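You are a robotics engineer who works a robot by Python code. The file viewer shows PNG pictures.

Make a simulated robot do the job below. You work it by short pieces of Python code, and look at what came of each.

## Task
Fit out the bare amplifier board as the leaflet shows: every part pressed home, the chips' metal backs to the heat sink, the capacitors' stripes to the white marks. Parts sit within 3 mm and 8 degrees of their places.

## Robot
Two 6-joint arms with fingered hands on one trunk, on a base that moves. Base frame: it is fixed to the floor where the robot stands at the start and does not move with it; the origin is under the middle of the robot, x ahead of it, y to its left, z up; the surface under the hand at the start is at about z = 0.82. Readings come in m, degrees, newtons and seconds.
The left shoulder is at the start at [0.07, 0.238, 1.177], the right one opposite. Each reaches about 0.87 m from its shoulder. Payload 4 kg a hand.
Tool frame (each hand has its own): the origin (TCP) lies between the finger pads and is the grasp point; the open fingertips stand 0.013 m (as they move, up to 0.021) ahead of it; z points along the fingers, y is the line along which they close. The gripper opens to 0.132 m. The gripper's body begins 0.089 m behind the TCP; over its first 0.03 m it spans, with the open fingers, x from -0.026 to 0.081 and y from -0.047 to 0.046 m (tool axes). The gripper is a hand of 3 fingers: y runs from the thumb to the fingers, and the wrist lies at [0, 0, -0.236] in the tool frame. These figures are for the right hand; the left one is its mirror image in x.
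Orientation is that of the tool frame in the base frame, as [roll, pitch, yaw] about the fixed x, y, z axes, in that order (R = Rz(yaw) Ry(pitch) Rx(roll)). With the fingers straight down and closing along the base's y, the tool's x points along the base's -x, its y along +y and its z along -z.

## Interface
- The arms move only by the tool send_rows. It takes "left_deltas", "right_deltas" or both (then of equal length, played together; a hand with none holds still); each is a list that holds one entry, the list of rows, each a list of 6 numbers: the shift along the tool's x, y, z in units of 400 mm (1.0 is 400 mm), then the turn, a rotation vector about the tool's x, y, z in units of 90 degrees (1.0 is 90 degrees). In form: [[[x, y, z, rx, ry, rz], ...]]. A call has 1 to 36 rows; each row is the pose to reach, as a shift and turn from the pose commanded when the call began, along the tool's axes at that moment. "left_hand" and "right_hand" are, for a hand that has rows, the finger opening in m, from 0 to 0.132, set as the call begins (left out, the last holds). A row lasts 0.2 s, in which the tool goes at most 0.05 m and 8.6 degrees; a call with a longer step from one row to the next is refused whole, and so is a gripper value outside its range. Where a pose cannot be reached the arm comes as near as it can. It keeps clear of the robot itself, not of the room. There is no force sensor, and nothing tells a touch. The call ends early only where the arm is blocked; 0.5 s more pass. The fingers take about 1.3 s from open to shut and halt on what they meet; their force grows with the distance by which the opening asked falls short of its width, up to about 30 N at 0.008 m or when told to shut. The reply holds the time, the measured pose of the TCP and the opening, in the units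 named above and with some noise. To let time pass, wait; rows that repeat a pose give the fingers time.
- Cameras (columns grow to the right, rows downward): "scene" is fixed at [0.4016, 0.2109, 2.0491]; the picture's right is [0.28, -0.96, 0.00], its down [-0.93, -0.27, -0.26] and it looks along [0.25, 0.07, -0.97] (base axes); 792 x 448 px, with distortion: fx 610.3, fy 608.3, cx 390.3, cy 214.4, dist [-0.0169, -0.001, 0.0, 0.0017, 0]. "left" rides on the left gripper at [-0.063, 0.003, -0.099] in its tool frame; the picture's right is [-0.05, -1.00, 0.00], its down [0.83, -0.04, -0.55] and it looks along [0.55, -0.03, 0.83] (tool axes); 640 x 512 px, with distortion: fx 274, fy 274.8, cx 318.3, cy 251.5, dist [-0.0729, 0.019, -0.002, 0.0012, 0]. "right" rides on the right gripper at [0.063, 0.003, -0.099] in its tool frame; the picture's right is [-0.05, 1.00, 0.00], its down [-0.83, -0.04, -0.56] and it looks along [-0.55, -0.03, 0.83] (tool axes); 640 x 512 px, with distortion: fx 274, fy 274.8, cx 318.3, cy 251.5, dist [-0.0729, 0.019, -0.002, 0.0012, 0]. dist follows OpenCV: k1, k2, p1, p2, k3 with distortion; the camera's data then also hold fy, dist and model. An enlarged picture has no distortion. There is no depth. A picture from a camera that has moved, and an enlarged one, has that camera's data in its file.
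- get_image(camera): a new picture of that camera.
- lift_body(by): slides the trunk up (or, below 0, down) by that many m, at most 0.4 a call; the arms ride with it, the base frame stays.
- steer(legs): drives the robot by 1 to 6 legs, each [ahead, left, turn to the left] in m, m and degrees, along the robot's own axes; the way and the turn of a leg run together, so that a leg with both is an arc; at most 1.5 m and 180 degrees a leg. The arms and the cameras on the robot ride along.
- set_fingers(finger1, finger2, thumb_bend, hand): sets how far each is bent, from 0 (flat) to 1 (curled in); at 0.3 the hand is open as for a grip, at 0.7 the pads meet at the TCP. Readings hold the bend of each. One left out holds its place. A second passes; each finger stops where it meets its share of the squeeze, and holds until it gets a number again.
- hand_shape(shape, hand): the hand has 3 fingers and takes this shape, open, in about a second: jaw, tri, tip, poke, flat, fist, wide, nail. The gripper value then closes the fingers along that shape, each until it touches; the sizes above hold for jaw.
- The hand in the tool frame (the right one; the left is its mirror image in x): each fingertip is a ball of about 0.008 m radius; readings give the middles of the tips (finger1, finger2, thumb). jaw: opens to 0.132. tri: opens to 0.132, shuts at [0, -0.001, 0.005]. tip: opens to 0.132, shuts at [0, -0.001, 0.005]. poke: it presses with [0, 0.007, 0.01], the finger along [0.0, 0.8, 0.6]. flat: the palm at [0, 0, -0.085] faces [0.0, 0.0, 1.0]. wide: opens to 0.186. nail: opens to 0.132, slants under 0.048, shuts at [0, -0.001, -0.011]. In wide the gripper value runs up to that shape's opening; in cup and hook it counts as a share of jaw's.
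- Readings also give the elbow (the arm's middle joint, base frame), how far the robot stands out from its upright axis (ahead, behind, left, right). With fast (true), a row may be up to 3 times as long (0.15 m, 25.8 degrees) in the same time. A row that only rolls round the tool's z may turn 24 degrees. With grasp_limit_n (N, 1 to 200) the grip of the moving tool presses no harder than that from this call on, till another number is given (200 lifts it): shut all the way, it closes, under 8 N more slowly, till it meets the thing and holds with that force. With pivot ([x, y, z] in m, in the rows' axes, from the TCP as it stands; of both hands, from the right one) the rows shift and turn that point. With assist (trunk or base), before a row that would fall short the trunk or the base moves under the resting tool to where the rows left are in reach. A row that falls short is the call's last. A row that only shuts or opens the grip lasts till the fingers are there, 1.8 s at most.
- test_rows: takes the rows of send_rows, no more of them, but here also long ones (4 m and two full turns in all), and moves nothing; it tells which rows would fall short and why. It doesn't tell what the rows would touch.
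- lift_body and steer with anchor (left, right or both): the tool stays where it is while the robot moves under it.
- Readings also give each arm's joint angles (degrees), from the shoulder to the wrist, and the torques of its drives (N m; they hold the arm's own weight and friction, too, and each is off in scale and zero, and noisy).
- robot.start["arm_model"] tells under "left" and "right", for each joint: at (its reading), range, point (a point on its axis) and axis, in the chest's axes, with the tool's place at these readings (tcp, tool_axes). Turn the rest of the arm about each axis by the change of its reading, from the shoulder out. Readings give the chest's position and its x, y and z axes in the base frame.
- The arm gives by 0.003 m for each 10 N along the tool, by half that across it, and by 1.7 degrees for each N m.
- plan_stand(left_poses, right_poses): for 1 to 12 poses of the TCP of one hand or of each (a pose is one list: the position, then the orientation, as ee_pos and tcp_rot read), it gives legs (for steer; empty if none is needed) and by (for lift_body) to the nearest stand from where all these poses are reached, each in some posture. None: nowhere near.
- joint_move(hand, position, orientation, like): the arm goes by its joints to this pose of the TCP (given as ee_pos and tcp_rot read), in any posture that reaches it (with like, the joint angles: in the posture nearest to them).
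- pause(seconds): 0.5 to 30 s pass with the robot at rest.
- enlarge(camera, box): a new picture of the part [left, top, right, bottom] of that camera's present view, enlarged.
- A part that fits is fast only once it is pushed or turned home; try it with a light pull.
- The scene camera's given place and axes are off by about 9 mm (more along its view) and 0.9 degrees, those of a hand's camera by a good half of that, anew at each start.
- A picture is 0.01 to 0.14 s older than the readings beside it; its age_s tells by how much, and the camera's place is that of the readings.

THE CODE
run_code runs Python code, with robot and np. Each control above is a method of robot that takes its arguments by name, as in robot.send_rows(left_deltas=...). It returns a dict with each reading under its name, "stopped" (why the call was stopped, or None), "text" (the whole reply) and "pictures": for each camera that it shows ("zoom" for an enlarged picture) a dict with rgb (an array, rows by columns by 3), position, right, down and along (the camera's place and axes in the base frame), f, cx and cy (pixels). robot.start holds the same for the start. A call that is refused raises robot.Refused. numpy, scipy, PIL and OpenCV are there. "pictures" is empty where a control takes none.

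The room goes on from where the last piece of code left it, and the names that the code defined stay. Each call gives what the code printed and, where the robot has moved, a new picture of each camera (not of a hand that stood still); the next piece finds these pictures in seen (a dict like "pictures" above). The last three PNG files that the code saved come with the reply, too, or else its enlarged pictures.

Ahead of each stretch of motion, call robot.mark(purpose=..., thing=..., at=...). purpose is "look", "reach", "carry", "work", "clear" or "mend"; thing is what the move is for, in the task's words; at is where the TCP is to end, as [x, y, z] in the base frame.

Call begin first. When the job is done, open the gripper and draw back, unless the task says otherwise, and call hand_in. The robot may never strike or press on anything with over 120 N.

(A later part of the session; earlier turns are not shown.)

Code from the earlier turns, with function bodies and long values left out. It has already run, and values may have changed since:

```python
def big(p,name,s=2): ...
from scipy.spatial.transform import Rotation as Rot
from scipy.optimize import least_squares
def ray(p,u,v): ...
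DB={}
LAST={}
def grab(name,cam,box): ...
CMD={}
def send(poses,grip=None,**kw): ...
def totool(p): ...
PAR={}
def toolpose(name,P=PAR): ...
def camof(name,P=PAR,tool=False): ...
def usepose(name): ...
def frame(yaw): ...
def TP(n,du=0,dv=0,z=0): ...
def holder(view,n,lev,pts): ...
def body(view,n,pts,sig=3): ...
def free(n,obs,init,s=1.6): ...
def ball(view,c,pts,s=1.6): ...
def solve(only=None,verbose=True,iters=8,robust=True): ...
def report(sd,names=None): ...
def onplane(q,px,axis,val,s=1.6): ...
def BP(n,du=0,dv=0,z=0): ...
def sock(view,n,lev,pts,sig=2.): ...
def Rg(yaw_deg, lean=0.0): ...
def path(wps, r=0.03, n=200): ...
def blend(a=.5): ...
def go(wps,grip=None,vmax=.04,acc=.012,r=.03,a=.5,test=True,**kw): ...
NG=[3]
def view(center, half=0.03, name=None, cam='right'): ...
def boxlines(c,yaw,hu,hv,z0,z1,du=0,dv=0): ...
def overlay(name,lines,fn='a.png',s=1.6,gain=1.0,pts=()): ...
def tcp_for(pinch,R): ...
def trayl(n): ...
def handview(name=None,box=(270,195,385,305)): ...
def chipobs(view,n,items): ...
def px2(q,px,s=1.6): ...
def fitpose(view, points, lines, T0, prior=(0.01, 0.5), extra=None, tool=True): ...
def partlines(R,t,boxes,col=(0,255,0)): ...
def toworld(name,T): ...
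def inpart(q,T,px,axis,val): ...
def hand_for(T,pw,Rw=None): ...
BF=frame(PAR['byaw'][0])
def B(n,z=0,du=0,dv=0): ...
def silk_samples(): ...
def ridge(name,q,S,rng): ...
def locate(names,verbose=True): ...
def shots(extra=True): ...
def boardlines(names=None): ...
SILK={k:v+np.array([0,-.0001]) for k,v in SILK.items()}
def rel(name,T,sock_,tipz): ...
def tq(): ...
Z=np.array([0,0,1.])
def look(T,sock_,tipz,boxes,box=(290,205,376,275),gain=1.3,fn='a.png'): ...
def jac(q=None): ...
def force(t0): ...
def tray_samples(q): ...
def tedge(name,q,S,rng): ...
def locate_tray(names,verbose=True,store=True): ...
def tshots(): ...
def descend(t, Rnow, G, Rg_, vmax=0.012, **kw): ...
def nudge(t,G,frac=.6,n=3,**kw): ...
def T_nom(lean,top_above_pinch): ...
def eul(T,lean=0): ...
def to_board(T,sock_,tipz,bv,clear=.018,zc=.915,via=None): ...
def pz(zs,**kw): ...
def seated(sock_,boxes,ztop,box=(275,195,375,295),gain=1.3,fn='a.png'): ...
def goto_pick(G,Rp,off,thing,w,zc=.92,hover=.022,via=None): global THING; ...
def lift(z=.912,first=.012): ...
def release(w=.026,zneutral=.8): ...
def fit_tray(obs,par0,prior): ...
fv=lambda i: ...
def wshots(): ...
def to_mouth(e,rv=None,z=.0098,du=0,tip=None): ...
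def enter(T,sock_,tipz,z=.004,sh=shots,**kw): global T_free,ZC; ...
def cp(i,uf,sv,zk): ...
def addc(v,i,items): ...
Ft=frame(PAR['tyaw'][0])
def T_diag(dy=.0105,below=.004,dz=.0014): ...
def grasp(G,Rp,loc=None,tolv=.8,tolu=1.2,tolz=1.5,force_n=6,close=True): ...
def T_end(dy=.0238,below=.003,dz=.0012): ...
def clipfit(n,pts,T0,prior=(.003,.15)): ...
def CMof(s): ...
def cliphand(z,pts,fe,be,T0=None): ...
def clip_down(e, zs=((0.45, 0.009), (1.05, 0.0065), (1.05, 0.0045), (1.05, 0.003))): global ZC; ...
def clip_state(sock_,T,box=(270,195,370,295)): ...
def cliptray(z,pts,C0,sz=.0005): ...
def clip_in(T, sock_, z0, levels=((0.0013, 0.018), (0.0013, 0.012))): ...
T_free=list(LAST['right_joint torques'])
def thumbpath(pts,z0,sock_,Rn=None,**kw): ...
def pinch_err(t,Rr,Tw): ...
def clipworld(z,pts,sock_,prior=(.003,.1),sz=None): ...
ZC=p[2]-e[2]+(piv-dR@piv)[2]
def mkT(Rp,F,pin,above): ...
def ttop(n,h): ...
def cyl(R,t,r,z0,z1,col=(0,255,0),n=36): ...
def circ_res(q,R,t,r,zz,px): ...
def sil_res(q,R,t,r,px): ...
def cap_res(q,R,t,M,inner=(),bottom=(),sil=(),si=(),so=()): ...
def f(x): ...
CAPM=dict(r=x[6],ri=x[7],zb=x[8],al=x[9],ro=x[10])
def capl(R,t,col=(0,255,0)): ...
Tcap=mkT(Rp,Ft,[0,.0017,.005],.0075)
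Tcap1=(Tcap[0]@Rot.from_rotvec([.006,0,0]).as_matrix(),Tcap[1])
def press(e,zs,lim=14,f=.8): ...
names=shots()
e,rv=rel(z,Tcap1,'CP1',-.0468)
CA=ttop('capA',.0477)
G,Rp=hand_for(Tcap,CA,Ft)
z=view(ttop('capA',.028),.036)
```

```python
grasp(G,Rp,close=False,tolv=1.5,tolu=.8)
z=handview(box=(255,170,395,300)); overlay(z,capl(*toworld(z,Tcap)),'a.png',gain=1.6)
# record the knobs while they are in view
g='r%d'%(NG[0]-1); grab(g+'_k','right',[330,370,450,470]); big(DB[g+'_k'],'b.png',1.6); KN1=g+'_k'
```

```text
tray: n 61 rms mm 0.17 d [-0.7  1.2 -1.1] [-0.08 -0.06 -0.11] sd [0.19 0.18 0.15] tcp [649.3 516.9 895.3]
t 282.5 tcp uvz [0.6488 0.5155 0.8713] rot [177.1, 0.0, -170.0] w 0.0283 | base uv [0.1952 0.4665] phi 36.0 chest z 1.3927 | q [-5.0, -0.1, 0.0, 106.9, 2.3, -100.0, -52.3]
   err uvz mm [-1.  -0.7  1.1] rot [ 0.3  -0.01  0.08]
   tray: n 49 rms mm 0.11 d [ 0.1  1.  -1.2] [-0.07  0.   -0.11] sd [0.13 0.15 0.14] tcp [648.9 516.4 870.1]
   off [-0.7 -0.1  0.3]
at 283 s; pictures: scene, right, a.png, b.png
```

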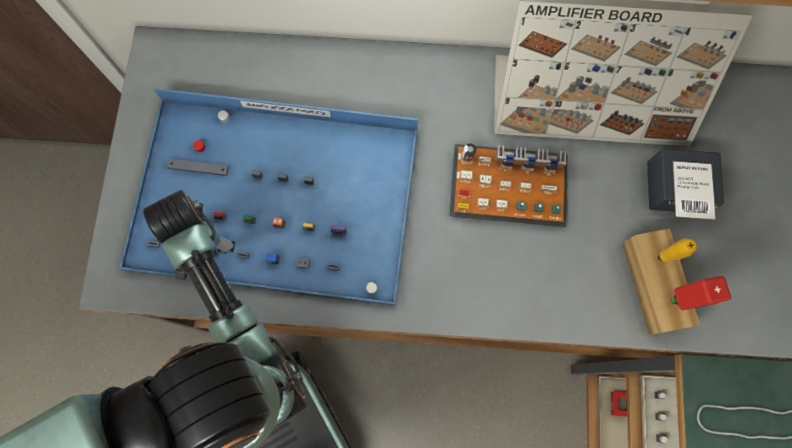

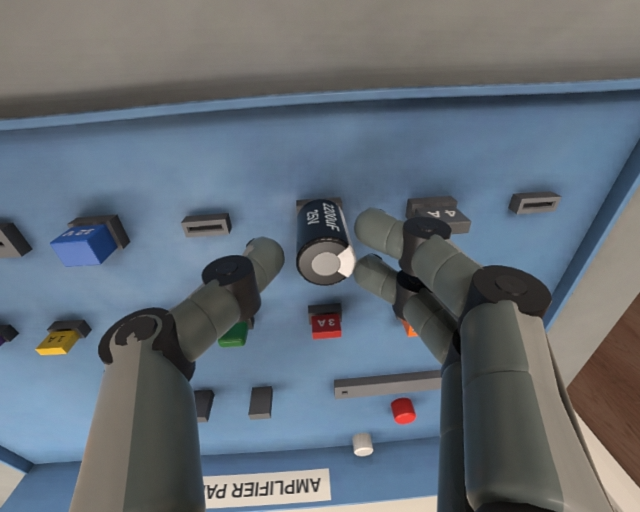

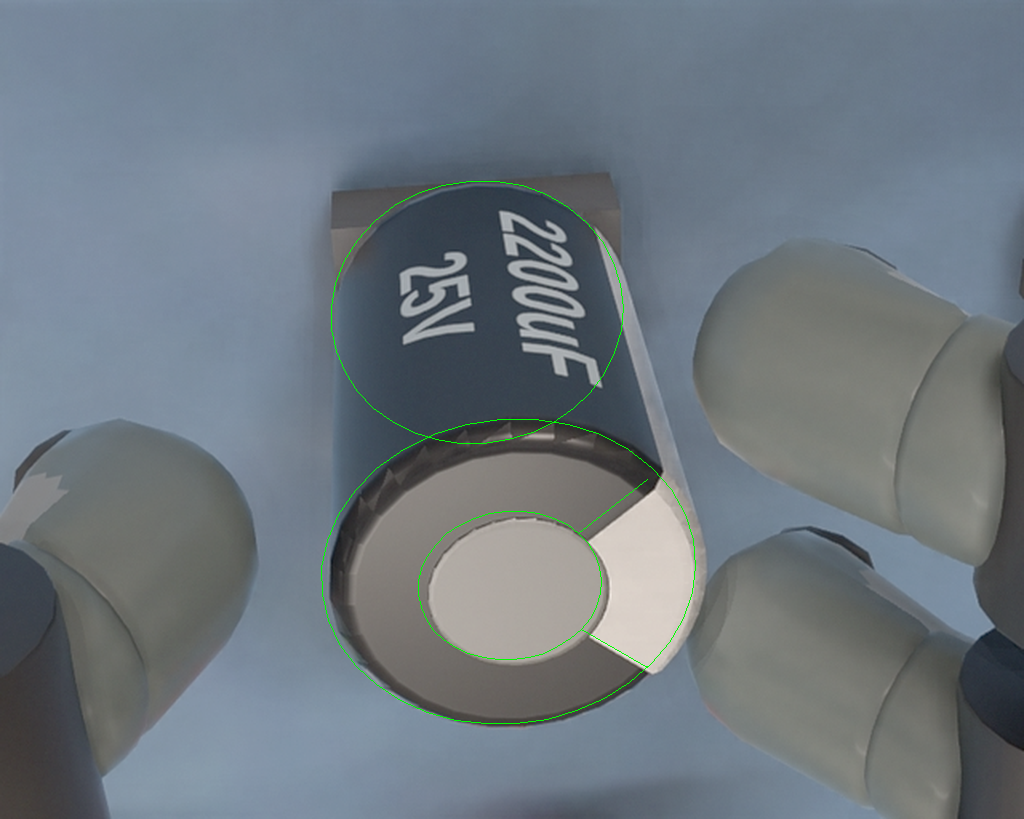

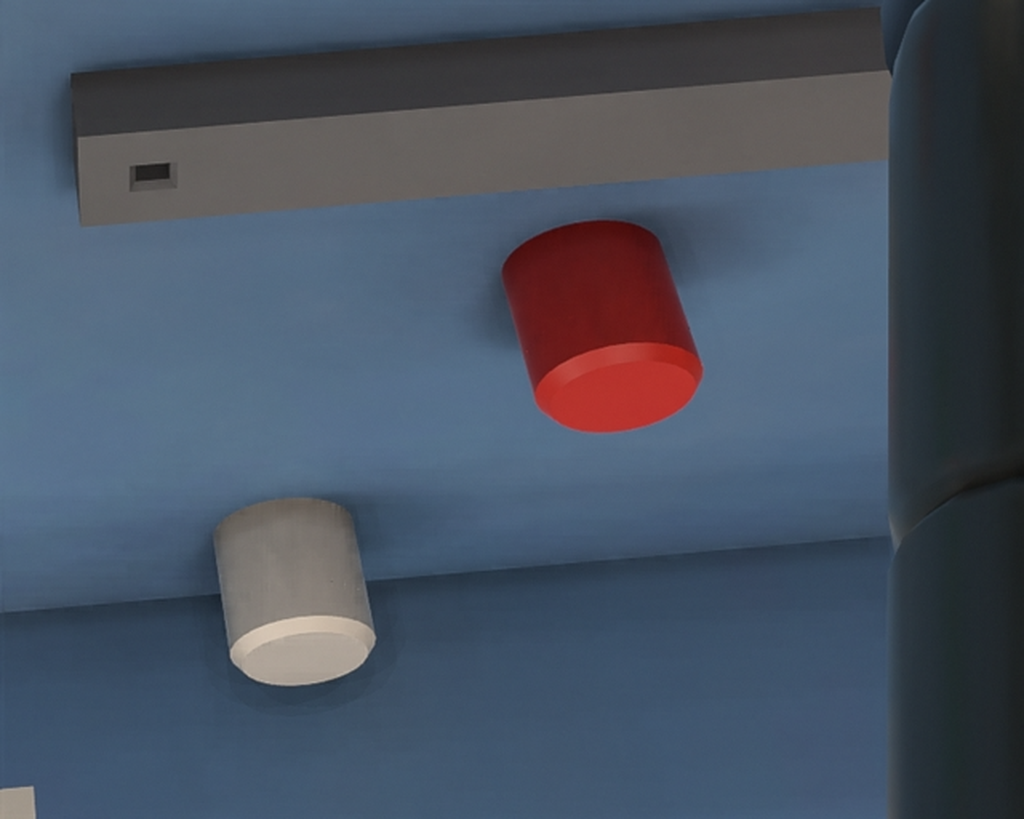

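```python
send([(CMD['p']+Ft@np.array([.0003,.0004,0]),CMD['R'])],grip=0.0,grasp_limit_n=9); tq()
lift(.925)
if LAST['right_gripper_width']>.01:
    to_board(Tcap,'CP2',-.0468,.28,clear=.012,zc=.93)
    names=shots(); locate(names); z=names[0]; e,rv=rel(z,Tcap,'CP2',-.0468); overlay(z,capl(*toworld(z,Tcap))+boardlines(['CP2']),'a.png',gain=1.6)
```

```text
t 283.8 tcp uvz [0.6489 0.5154 0.8714] rot [177.1, 0.0, -170.0] w 0.0156 | base uv [0.1952 0.4665] phi 36.0 chest z 1.3927 | q [-5.0, -0.1, 0.0, 106.9, 2.3, -100.0, -52.3]
   err uvz mm [-1.2 -1.1  1.2] rot [ 0.3  -0.01  0.08]
   torques [5.28, -0.69, -0.32, 5.91, -0.02, -0.09, 0.04] tips [[0.0122, 0.0162, 0.0055], [-0.0124, 0.0157, 0.0051], [-0.0002, -0.0179, 0.004]]
t 285.6 tcp uvz [0.651  0.5156 0.9248] rot [177.1, 0.0, -170.0] w 0.0155 | base uv [0.1952 0.4665] phi 36.0 chest z 1.3927 | q [-2.9, 0.1, 0.0, 114.8, 2.6, -110.0, -51.8]
   err uvz mm [ 0.8 -0.9 -0.2] rot [ 0.3  -0.01  0.08]
   torques [6.27, -0.75, -0.28, 5.79, -0.12, -0.13, 0.03] tips [[0.0122, 0.0162, 0.0055], [-0.0124, 0.0157, 0.0051], [-0.0002, -0.0179, 0.004]]
t 287.7 tcp uvz [0.6524 0.3316 0.9265] rot [177.0, 0.0, -169.9] w 0.0155 | base uv [0.2003 0.2833] phi 35.8 chest z 1.3922 | q [-2.9, 0.2, 0.0, 114.9, 2.7, -110.1, -51.8]
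t 291.7 tcp uvz [0.8616 0.0182 0.9002] rot [177.7, 0.2, -168.6] w 0.0155 | base uv [0.2003 0.2833] phi 35.8 chest z 1.3944 | q [-5.5, 58.9, 0.0, 73.6, 63.6, -75.2, -69.0]
   err uvz mm [ 1.4  3.5 -0.7] rot [-0.3  -0.2   0.03]
   located: n 291 rms mm 0.11 d [-0.7 -0.6  0.5] [ 0.11 -0.29 -0.13] sd [0.09 0.05 0.09] tcp [860.8  17.6 900.7]
   tip rel socket mm [ 1.   2.7 19.8] rot [-0.2 -0.5 -0.1]
at 292 s; pictures: scene, right, left, a.png
```

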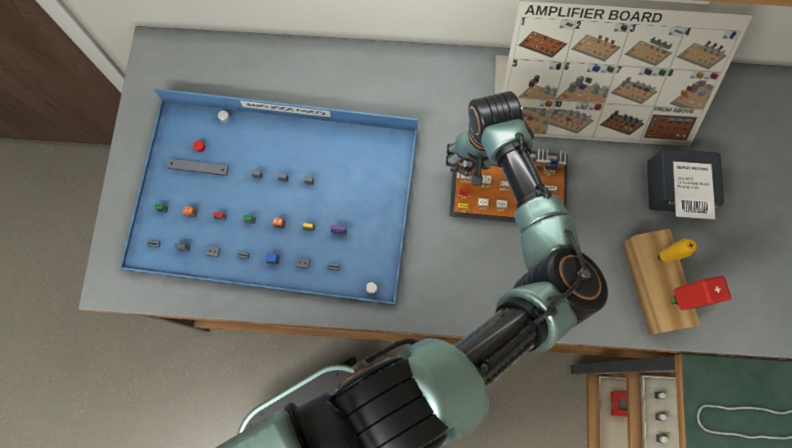

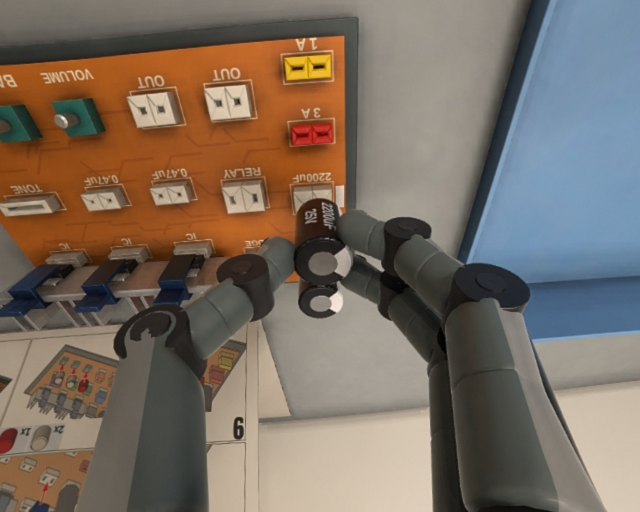

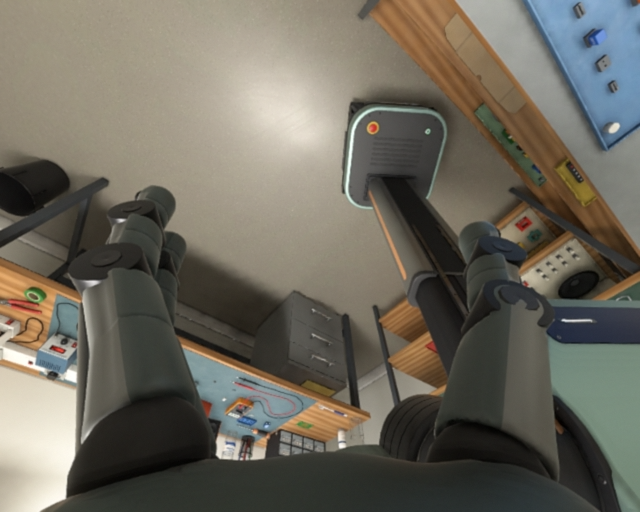

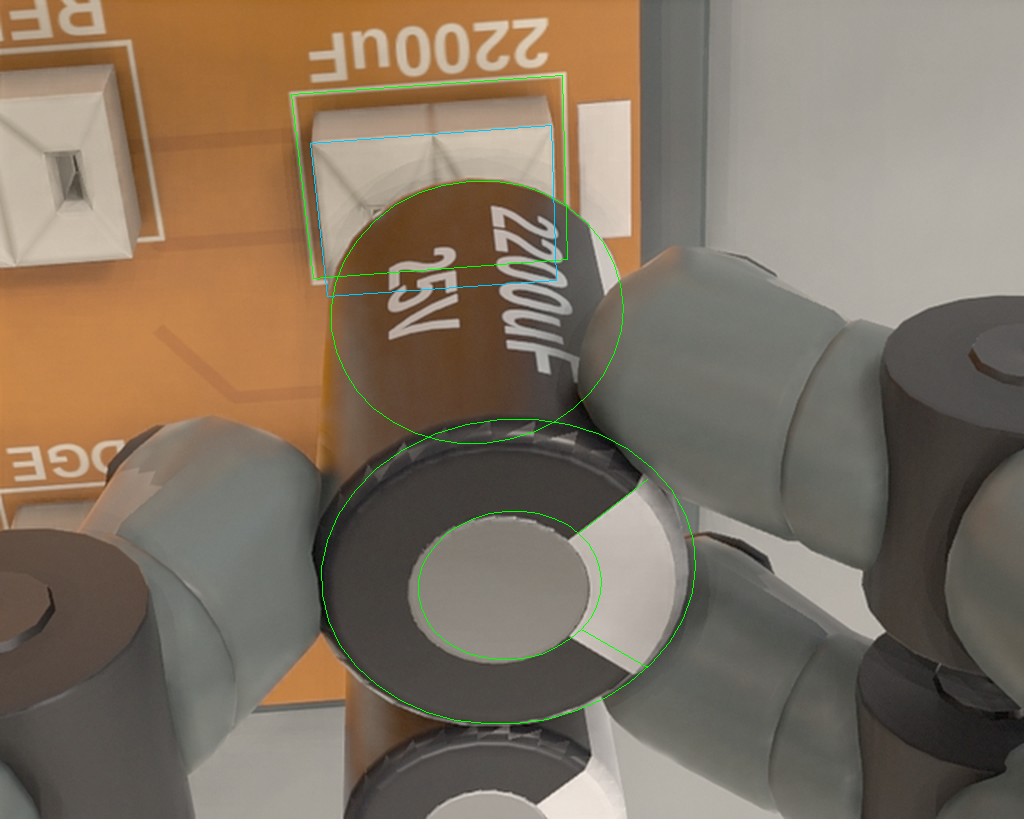

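```python
def capfit(z,T0,**ob):
    q=camof(z,tool=True)
    def T(x): return Rot.from_rotvec(x[3:]).as_matrix()@T0[0],T0[1]+x[:3]
    def f(x): return np.r_[cap_res(q,*T(x),CAPM,**ob),x[:3]/[.0004,.001,.001],x[3:]/[.03,.01,.05]]
    s=least_squares(f,np.zeros(6),x_scale=[.001]*3+[.02]*3); print(s.fun.round(1),(s.x[:3]*1000).round(1),np.degrees(s.x[3:]).round(1)); return T(s.x)
Tcap2=capfit(z,Tcap,inner=[(409,590),(500,517),(591,586),(500,663)],si=[(569,540),(571,636)],so=[(644,483),(633,672)],bottom=[(477,180),(400,202),(560,205)],sil=[(323,400),(329,320)])
e,rv=rel(z,Tcap2,'CP2',-.0468)
to_mouth(e,z=.0105)
enter(Tcap2,'CP2',-.0468,z=.003,grip=0.0,grasp_limit_n=9)
names=shots(); locate(names); z=names[0]; e,rv=rel(z,Tcap2,'CP2',-.0468); overlay(z,capl(*toworld(z,Tcap2))+boardlines(['CP2']),'a.png',gain=1.6)
```

```text
[-0.2 -1.3 -0.5  0.1  0.6 -0.2 -0.4  0.1 -0.5  0.8 -0.7 -0.2 -0.9 -1.6  1.8  1.1  1.1 -0.2 -0.6 -0.1 -0.4  0.2  0.5] [-0.1 -0.6 -0.1] [-0.7  0.1  1.4]
   tip rel socket mm [ 1.   2.6 19.9] rot [ 0.5 -0.3 -1.5]
t 292.8 tcp uvz [0.8593 0.0124 0.8923] rot [177.7, 0.2, -168.7] w 0.0155 | base uv [0.2003 0.2833] phi 35.8 chest z 1.3944 | q [-5.7, 58.2, 0.0, 72.2, 63.3, -74.2, -70.2]
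   err uvz mm [0.1 0.2 0.8] rot [-0.3  -0.2  -0.07]
   located: n 259 rms mm 0.1 d [-0.5 -0.2 -0.5] [ 0.17 -0.36 -0.05] sd [0.08 0.06 0.09] tcp [858.8  12.2 891.8]
   tip rel socket mm [-1.  -2.8 11. ] rot [ 0.6 -0.4 -1.5]
t 294.4 tcp uvz [0.86   0.0153 0.8883] rot [177.7, 0.3, -168.6] w 0.0157 | base uv [0.2003 0.2833] phi 35.8 chest z 1.3934 | q [-4.3, 56.7, 0.0, 71.1, 61.7, -74.6, -70.9]
   err uvz mm [-0.1  0.8  4.8] rot [-0.3  -0.3   0.03]
   hand pushes with uvz N [ 0.1  0.3 -4.8]
   located: n 253 rms mm 0.1 d [ 0.   0.4 -0.9] [ 0.18 -0.36 -0.08] sd [0.08 0.05 0.09] tcp [860.   15.7 887.4]
   tip rel socket mm [0.2 0.7 6.6] rot [ 0.6 -0.5 -1.4]
at 294 s; pictures: scene, right, a.png
```

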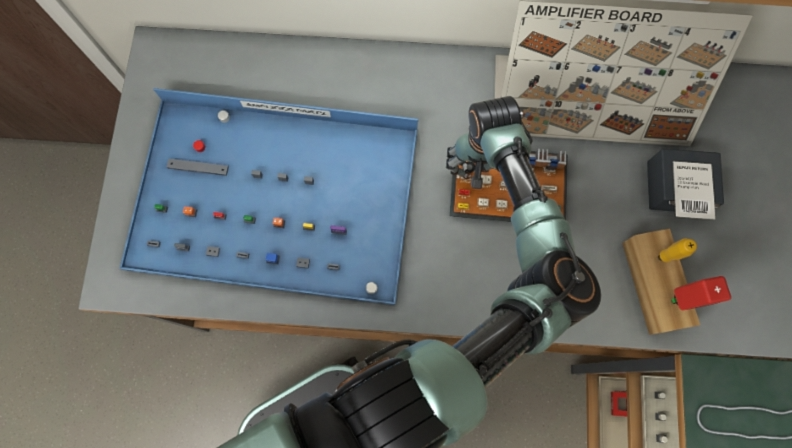

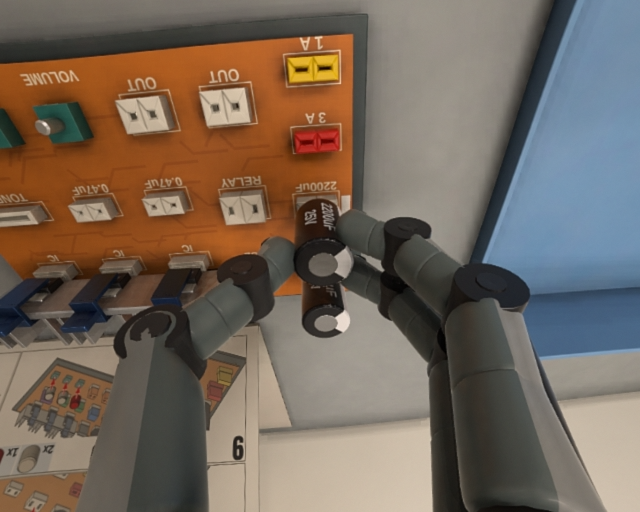

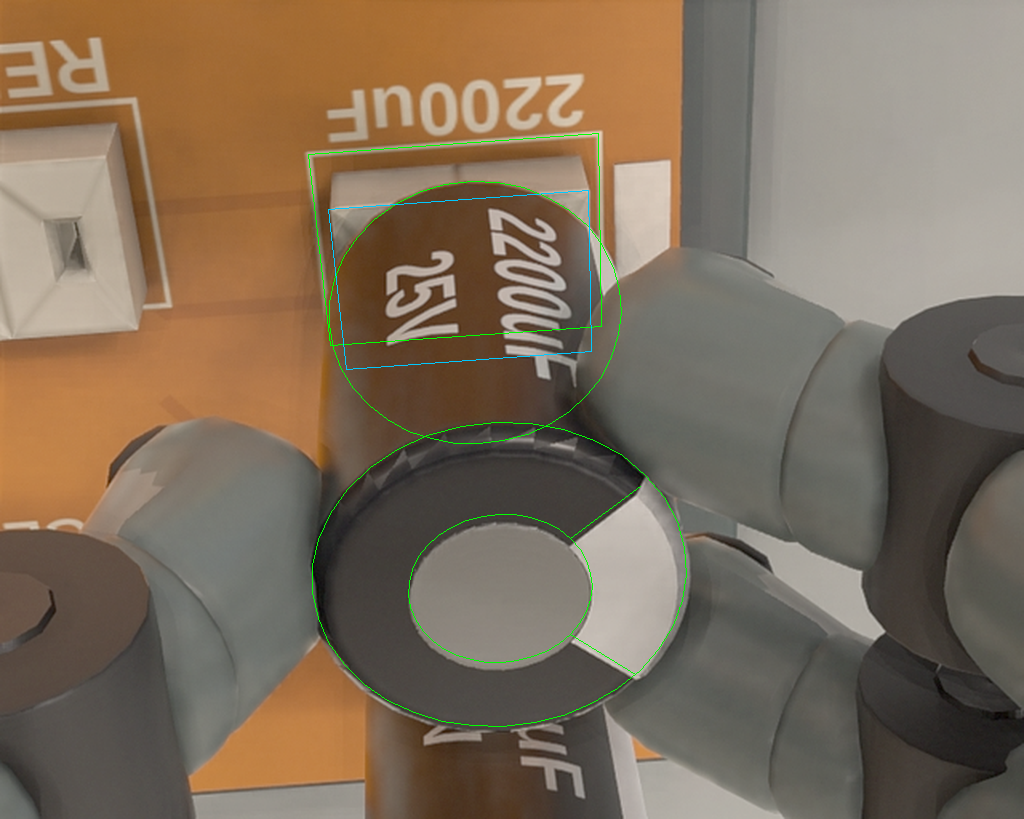

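```python
p=CMD['p']*[1,1,0]; R=CMD['R']; d=BF@np.array([-e[0],-e[1],0])
send([(p+Z*(ZC+.0065),R),(p+d+Z*(ZC+.007),R),(p+d+Z*(ZC+.005),R),(p+d+Z*(ZC+.0035),R),(p+d+Z*(ZC+.002),R)]); force(T_free)
names=shots(); locate(names); z=names[0]; e,rv=rel(z,Tcap2,'CP2',-.0468); overlay(z,capl(*toworld(z,Tcap2))+boardlines(['CP2']),'a.png',gain=1.6)
```

```text
t 295.8 tcp uvz [0.8597 0.0138 0.8856] rot [177.6, 0.5, -168.6] w 0.0164 | base uv [0.2003 0.2833] phi 35.8 chest z 1.3934 | q [-4.3, 56.6, 0.0, 70.8, 61.7, -74.3, -71.1]
   err uvz mm [-0.2  0.1  3.1] rot [-0.2  -0.5   0.03]
   hand pushes with uvz N [-0.1 -0.2 -7.3]
   located: n 253 rms mm 0.1 d [-0.2  0.8  0.3] [ 0.1  -0.26 -0.09] sd [0.07 0.05 0.09] tcp [859.5  14.7 885.9]
   tip rel socket mm [-0.2 -0.3  5.1] rot [ 0.6 -0.6 -1.4]
at 296 s; pictures: scene, a.png
```

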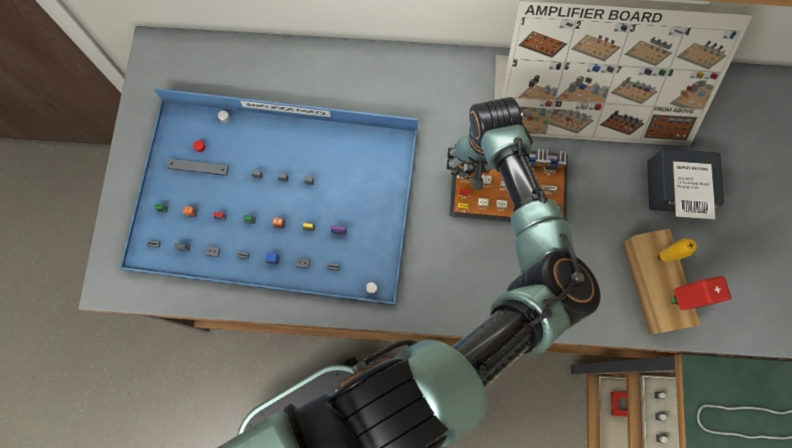

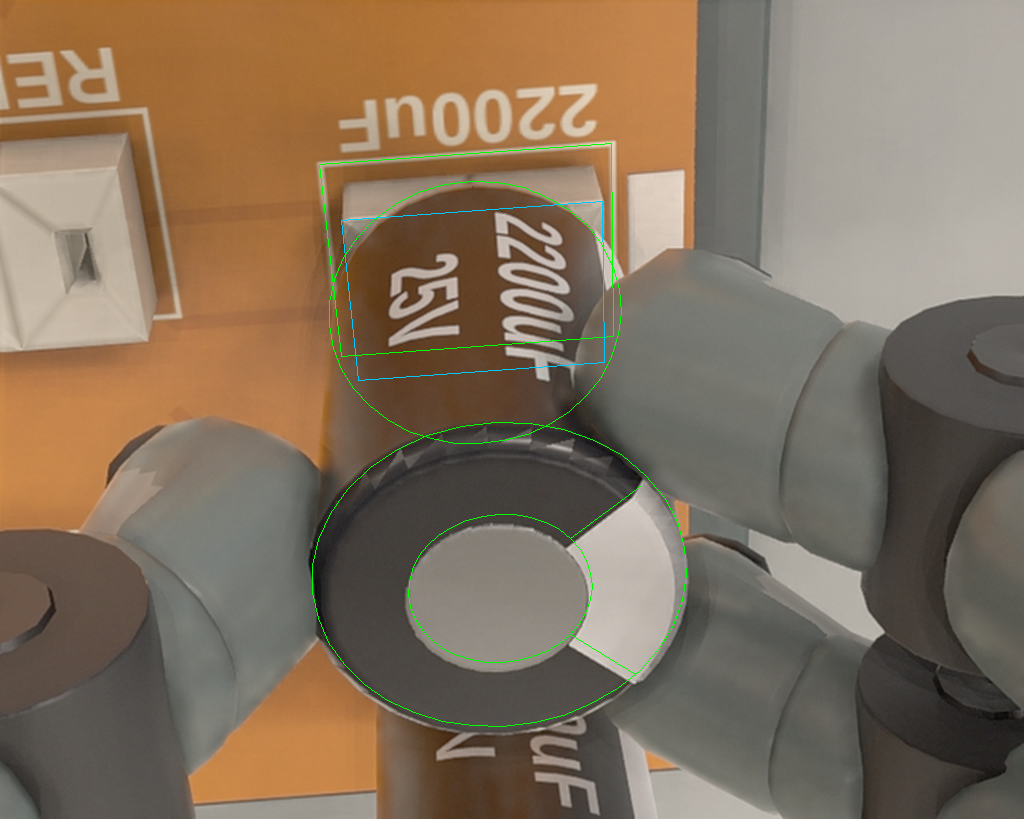

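```python
press(e,[.5,-1,-2.5,-4,-5.5,-6.8,-6.8],f=.5)
names=shots(); locate(names); z=names[0]; e,rv=rel(z,Tcap2,'CP2',-.0468); overlay(z,capl(*toworld(z,Tcap2))+capl(BF,B('CP2',.048),(255,0,255)),'a.png',gain=1.6)
```

```text
t 297.4 tcp uvz [0.8599 0.0147 0.881 ] rot [177.6, 0.5, -168.6] w 0.0165 | base uv [0.2003 0.2833] phi 35.8 chest z 1.3933 | q [-3.2, 55.5, 0.0, 69.5, 60.5, -74.3, -72.0]
   err uvz mm [-0.   0.8  7.3] rot [-0.2  -0.5   0.03]
   hand pushes with uvz N [  1.    0.6 -10.8]
   located: n 238 rms mm 0.1 d [0.  0.5 0.1] [ 0.12 -0.36 -0.07] sd [0.07 0.05 0.09] tcp [860.   15.2 881.1]
   tip rel socket mm [0.4 0.3 0.3] rot [ 0.6 -0.7 -1.4]
at 297 s; pictures: scene, right, a.png
```

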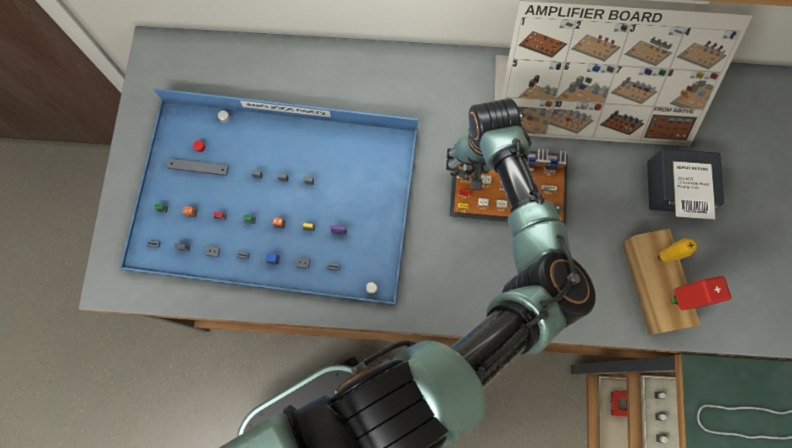

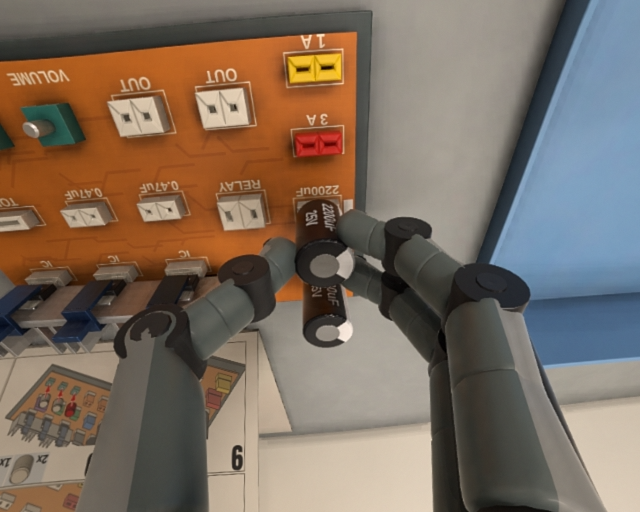

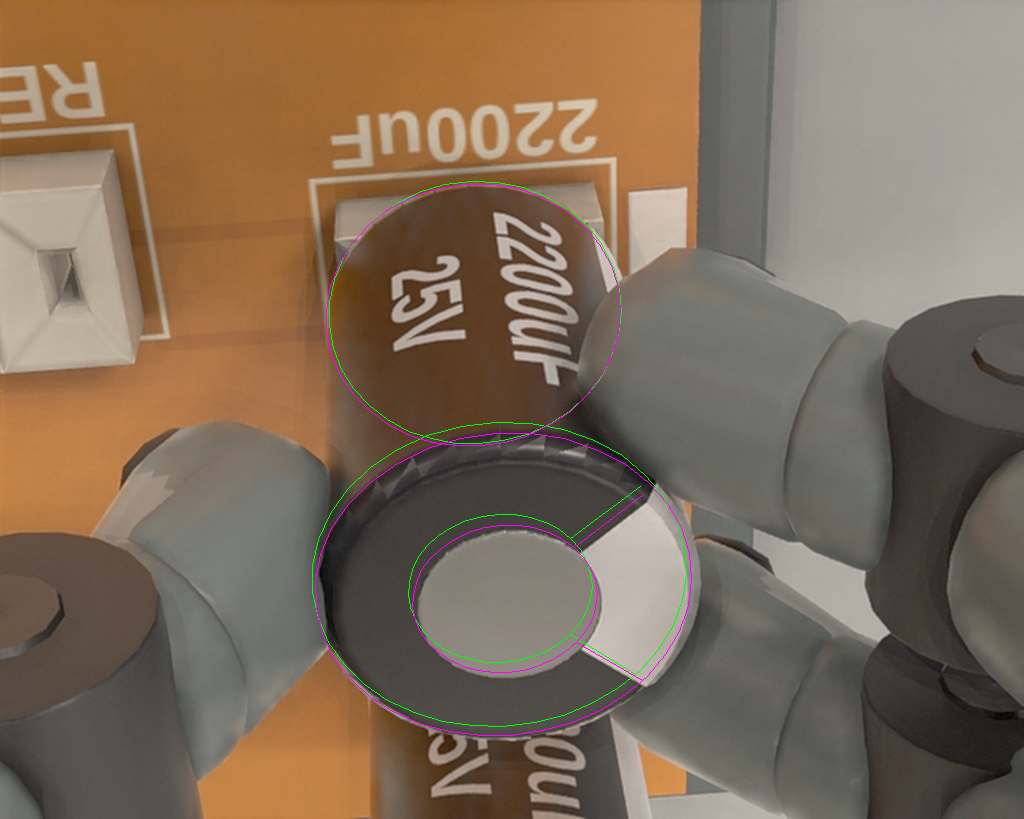

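```python
pz([-4,-1.5,.5,2,3.2,3.6])
names=shots(); locate(names); z=names[0]; e,rv=rel(z,Tcap2,'CP2',-.0468); overlay(z,capl(*toworld(z,Tcap2))+capl(BF,B('CP2',.048),(255,0,255)),'a.png',gain=1.6)
am=robot.start['arm_model']['right']; print(am['range'])
print({k:np.round(PAR[k]*1000,2) for k in PAR if k[:2] in('b_','h_','s_')},{k:np.round(v*1000,2) for k,v in SILK.items()})
```

```text
t 299.0 tcp uvz [0.8593 0.0137 0.8823] rot [177.5, 0.1, -168.5] w 0.0159 | base uv [0.2003 0.2833] phi 35.8 chest z 1.3942 | q [-4.3, 56.3, 0.0, 70.8, 61.4, -74.4, -71.1]
   err uvz mm [-0.6 -0.2 -1.8] rot [-0.1  -0.1   0.13]
   hand pushes with uvz N [-2.1 -0.1  6. ]
   located: n 244 rms mm 0.1 d [-0.1  1.4  0.2] [ 0.09 -0.41 -0.23] sd [0.07 0.05 0.09] tcp [859.2  15.1 882.5]
   tip rel socket mm [-0.6  0.3  1.7] rot [ 0.7 -0.3 -1.5]
[[-66.0, 170.0], [-23.0, 147.0], [0.0, 0.0], [2.0, 144.0], [-164.0, 164.0], [-115.0, 115.0], [-172.0, 172.0]]
{'h_tone': array([ 4.99, 15.99]), 'b_tone': array([ 3.23, 14.71, 31.56]), 'h_film': array([ 6.29, 11.21]), 'b_film': array([ 4.  , 10.  , 22.47]), 'h_chip': array([ 4.63, 11.98]), 'b_chip': array([ 4., 10., 25.]), 'h_bridge': array([ 5.48, 12.69]), 'b_bridge': array([ 3.28, 10.62, 25.18]), 'h_relay': array([ 9.22, 11.89]), 'b_relay': array([ 7.31,  9.69, 24.08]), 'h_term': array([ 8.28, 11.03]), 'b_term': array([ 6.31,  9.01, 23.49]), 'h_fuse': array([ 5.56, 11.48]), 'b_fuse': array([ 3.33,  9.47, 22.31]), 'h_cap': array([ 9.05, 11.92]), 'b_cap': array([ 4.  , 10.  , 46.99]), 's_sh': array([8.65, 7.97]), 's_cp': array([ 7.91, 11.16]), 's_bd': array([ 5., 11.]), 's_ou': array([ 6.94, 10.07]), 's_rl': array([ 7.87, 11.09]), 's_fm': array([ 4.75, 10.12]), 's_fu': array([ 5., 11.]), 's_tn': array([ 3.84, 14.91]), 's_ic': array([ 3.56, 11.1 ]), 's_br':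 array([ 4.31, 11.54])} {'cp': array([ 9.58, 12.84]), 'ou': array([ 8.8 , 11.81]), 'rl': array([ 9.63, 12.79]), 'fm': array([ 6.86, 11.81]), 'fu': array([ 6.18, 12.23]), 'tn': array([ 5.72, 16.67]), 'ic': array([ 5.47, 12.78]), 'br': array([ 6.12, 13.3 ])}
at 299 s; pictures: scene, left, a.png
```

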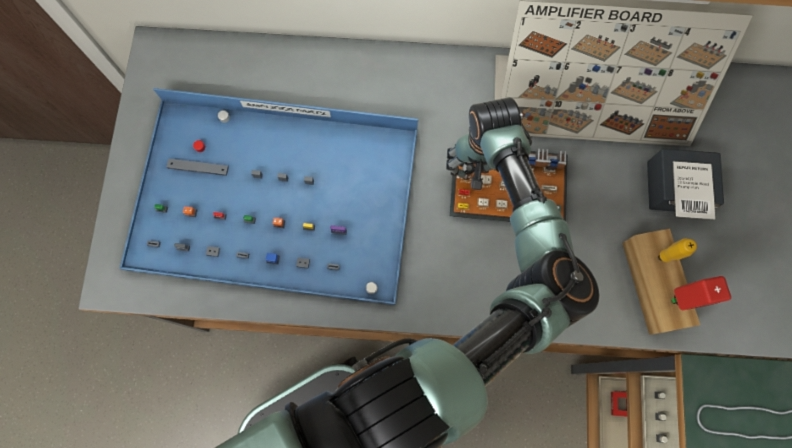

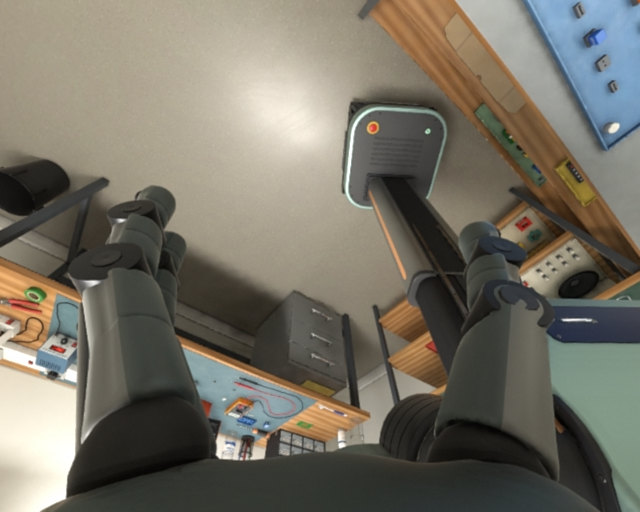

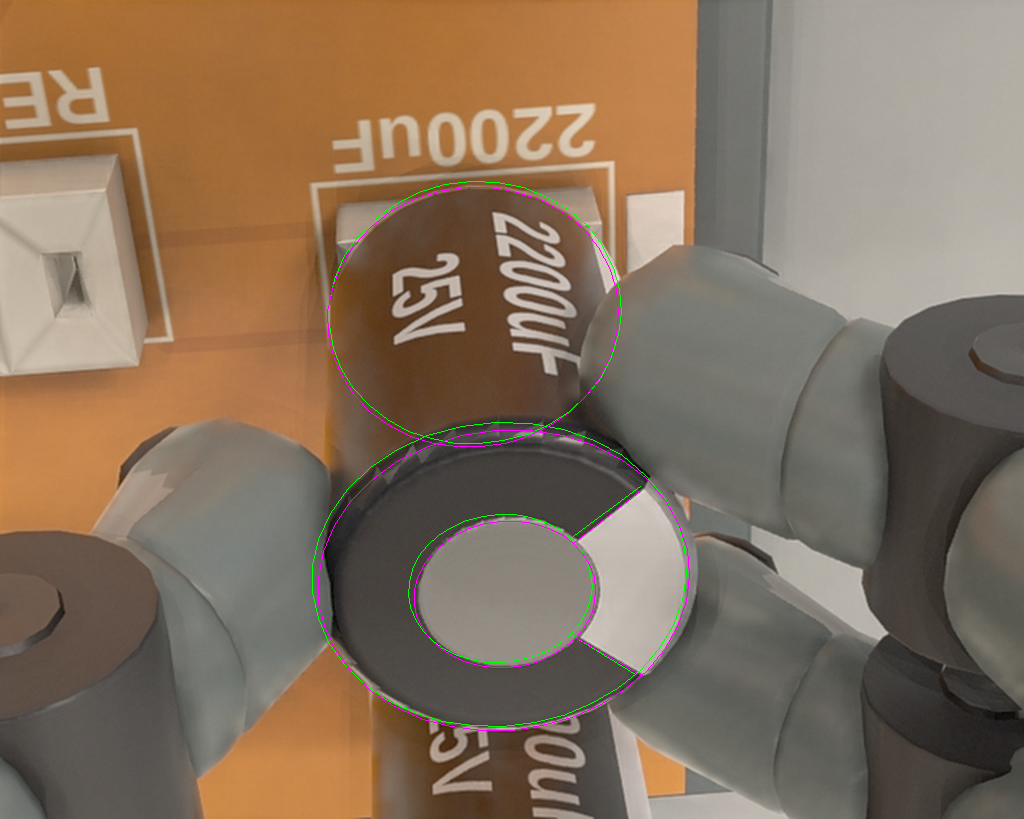

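```python
NG[0]+=1; g='r%d'%NG[0]
grab(g+'_a','right',[100,220,310,388]); big(DB[g+'_a'],'a.png',1.6)
grab(g+'_b','right',[335,190,555,366]); big(DB[g+'_b'],'b.png',1.6); HG=g; tq(); HT_=np.array(LAST['right_fingertips'])
```

```text
torques [5.79, 14.58, -0.27, 3.27, 0.13, -0.47, 0.08] tips [[0.0119, 0.016, 0.0049], [-0.0124, 0.0157, 0.0051], [0.0001, -0.0163, 0.0039]]
at 299 s; pictures: a.png, b.png
```

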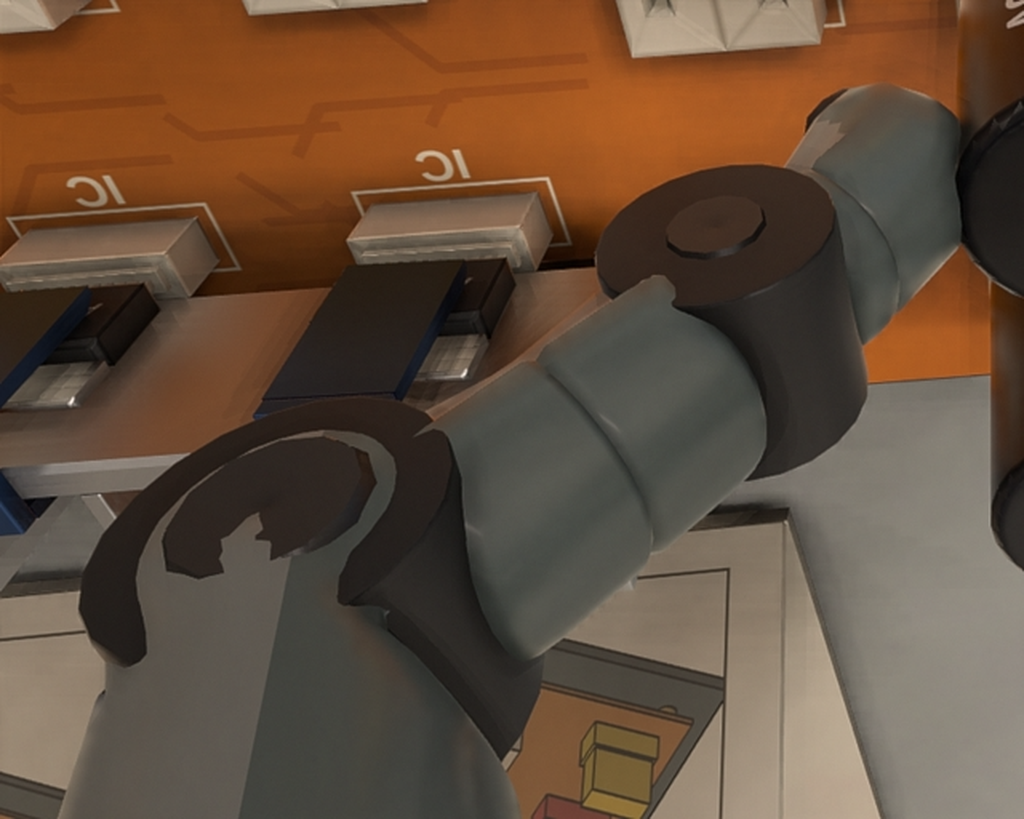

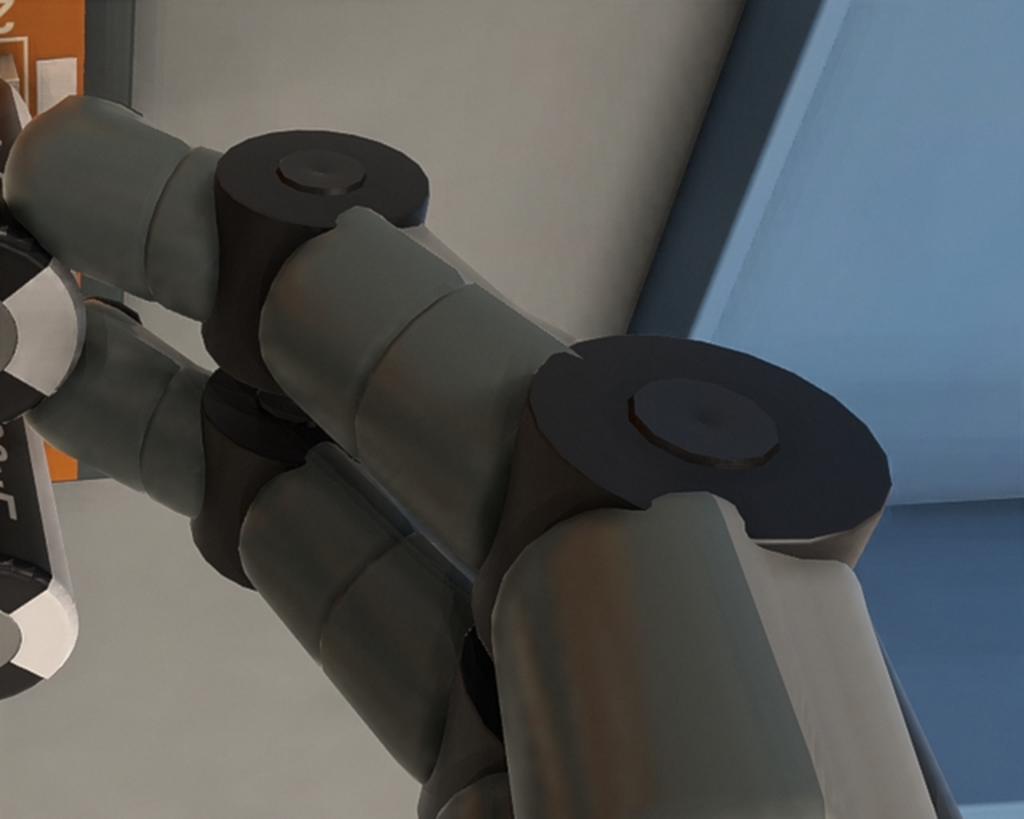

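```python
def knuck(name,obs,x0):
    q=camof(name,tool=True)
    def f(x):
        r=[]
        for xc,s,pts in obs:
            for px in pts:
                o,d=ray(q,*px2(q,px)); P=o+d*(xc+s*x[3]-o[0])/d[0]; r.append((np.hypot(P[1]-x[0],P[2]-x[1])-x[2])*1000)
        return np.array(r)
    s=least_squares(f,x0,x_scale=.001); print((s.x*1000).round(1),'res',s.fun.round(1)); return s.x
kf1=knuck(HG+'_b',[(.012,1,[(216,175),(305,130),(428,185),(270,218),(400,150)]),(.012,-1,[(202,330),(225,370),(275,392)]),(-.012,1,[(203,400),(250,452),(290,461)]),(-.012,-1,[(191,520),(215,570),(250,588)])],[.03,-.014,.008,.009])
kf2=knuck(HG+'_b',[(.012,1,[(529,385),(620,335),(760,362),(891,480),(850,527),(600,485)]),(.012,-1,[(472,595),(478,570)]),(-.012,1,[(462,670),(490,730)]),(-.012,-1,[(418,810)])],[.045,-.04,.009,.01])
kt1=knuck(HG+'_a',[(0,1,[(596,260),(740,165),(834,205),(760,292),(650,190)]),(0,-1,[(866,390),(830,448),(770,477)])],[-.03,-.014,.008,.009])
kt2=knuck(HG+'_a',[(0,1,[(80,600),(200,450),(350,398),(455,465),(410,555)]),(0,-1,[(540,690),(520,735)])],[-.045,-.04,.009,.01])
print(HT_*1000)
```

```text
[ 31.3 -10.6   7.6   7.9] res [ 0.4 -0.3  0.3  0.9  0.1  0.3  0.6  0.6 -0.3 -0.6 -0.8 -0.2 -0.5 -0.5]
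[ 43.8 -42.    8.6   8. ] res [ 0.3  0.1 -0.3  0.1  0.1  0.2  0.4  0.2 -0.4 -0.6 -0.1]
[-27.  -15.8   9.1   9. ] res [-0.  -0.   0.1  0.   0.  -0.1 -0.   0. ]
[-47.  -43.2   9.9   9.7] res [ 0. -0.  0.  0. -0.  0. -0.]
[[ 11.9  16.    4.9]
 [-12.4  15.7   5.1]
 [  0.1 -16.3   3.9]]
at 299 s; pictures: none, as the robot has not moved
```

```python
# knuckles at a smaller opening, from an earlier picture
def knuck2(name,xs,pts,r,x0):
    q=camof(name,tool=True)
    def f(x):
        out=[]
        for px in pts:
            o,d=ray(q,*px2(q,px)); P=o+d*(xs-o[0])/d[0]; out.append((np.hypot(P[1]-x[0],P[2]-x[1])-r)*1000)
        return np.array(out)
    s=least_squares(f,x0,x_scale=.001); print((s.x*1000).round(1),s.fun.round(1))
knuck2('r86_z',-.004,[(897,660),(985,595),(960,735)],.0076,[.026,-.01]); knuck2('r86_z',.009,[(175,570),(60,473),(100,685)],.0091,[-.024,-.015])
```

```text
[26.8 -8.6] [ 0.5 -0.4 -0.5]
[-23.1 -15.2] [-0.3  0.3  0.4]
at 299 s; pictures: none, as the robot has not moved
```

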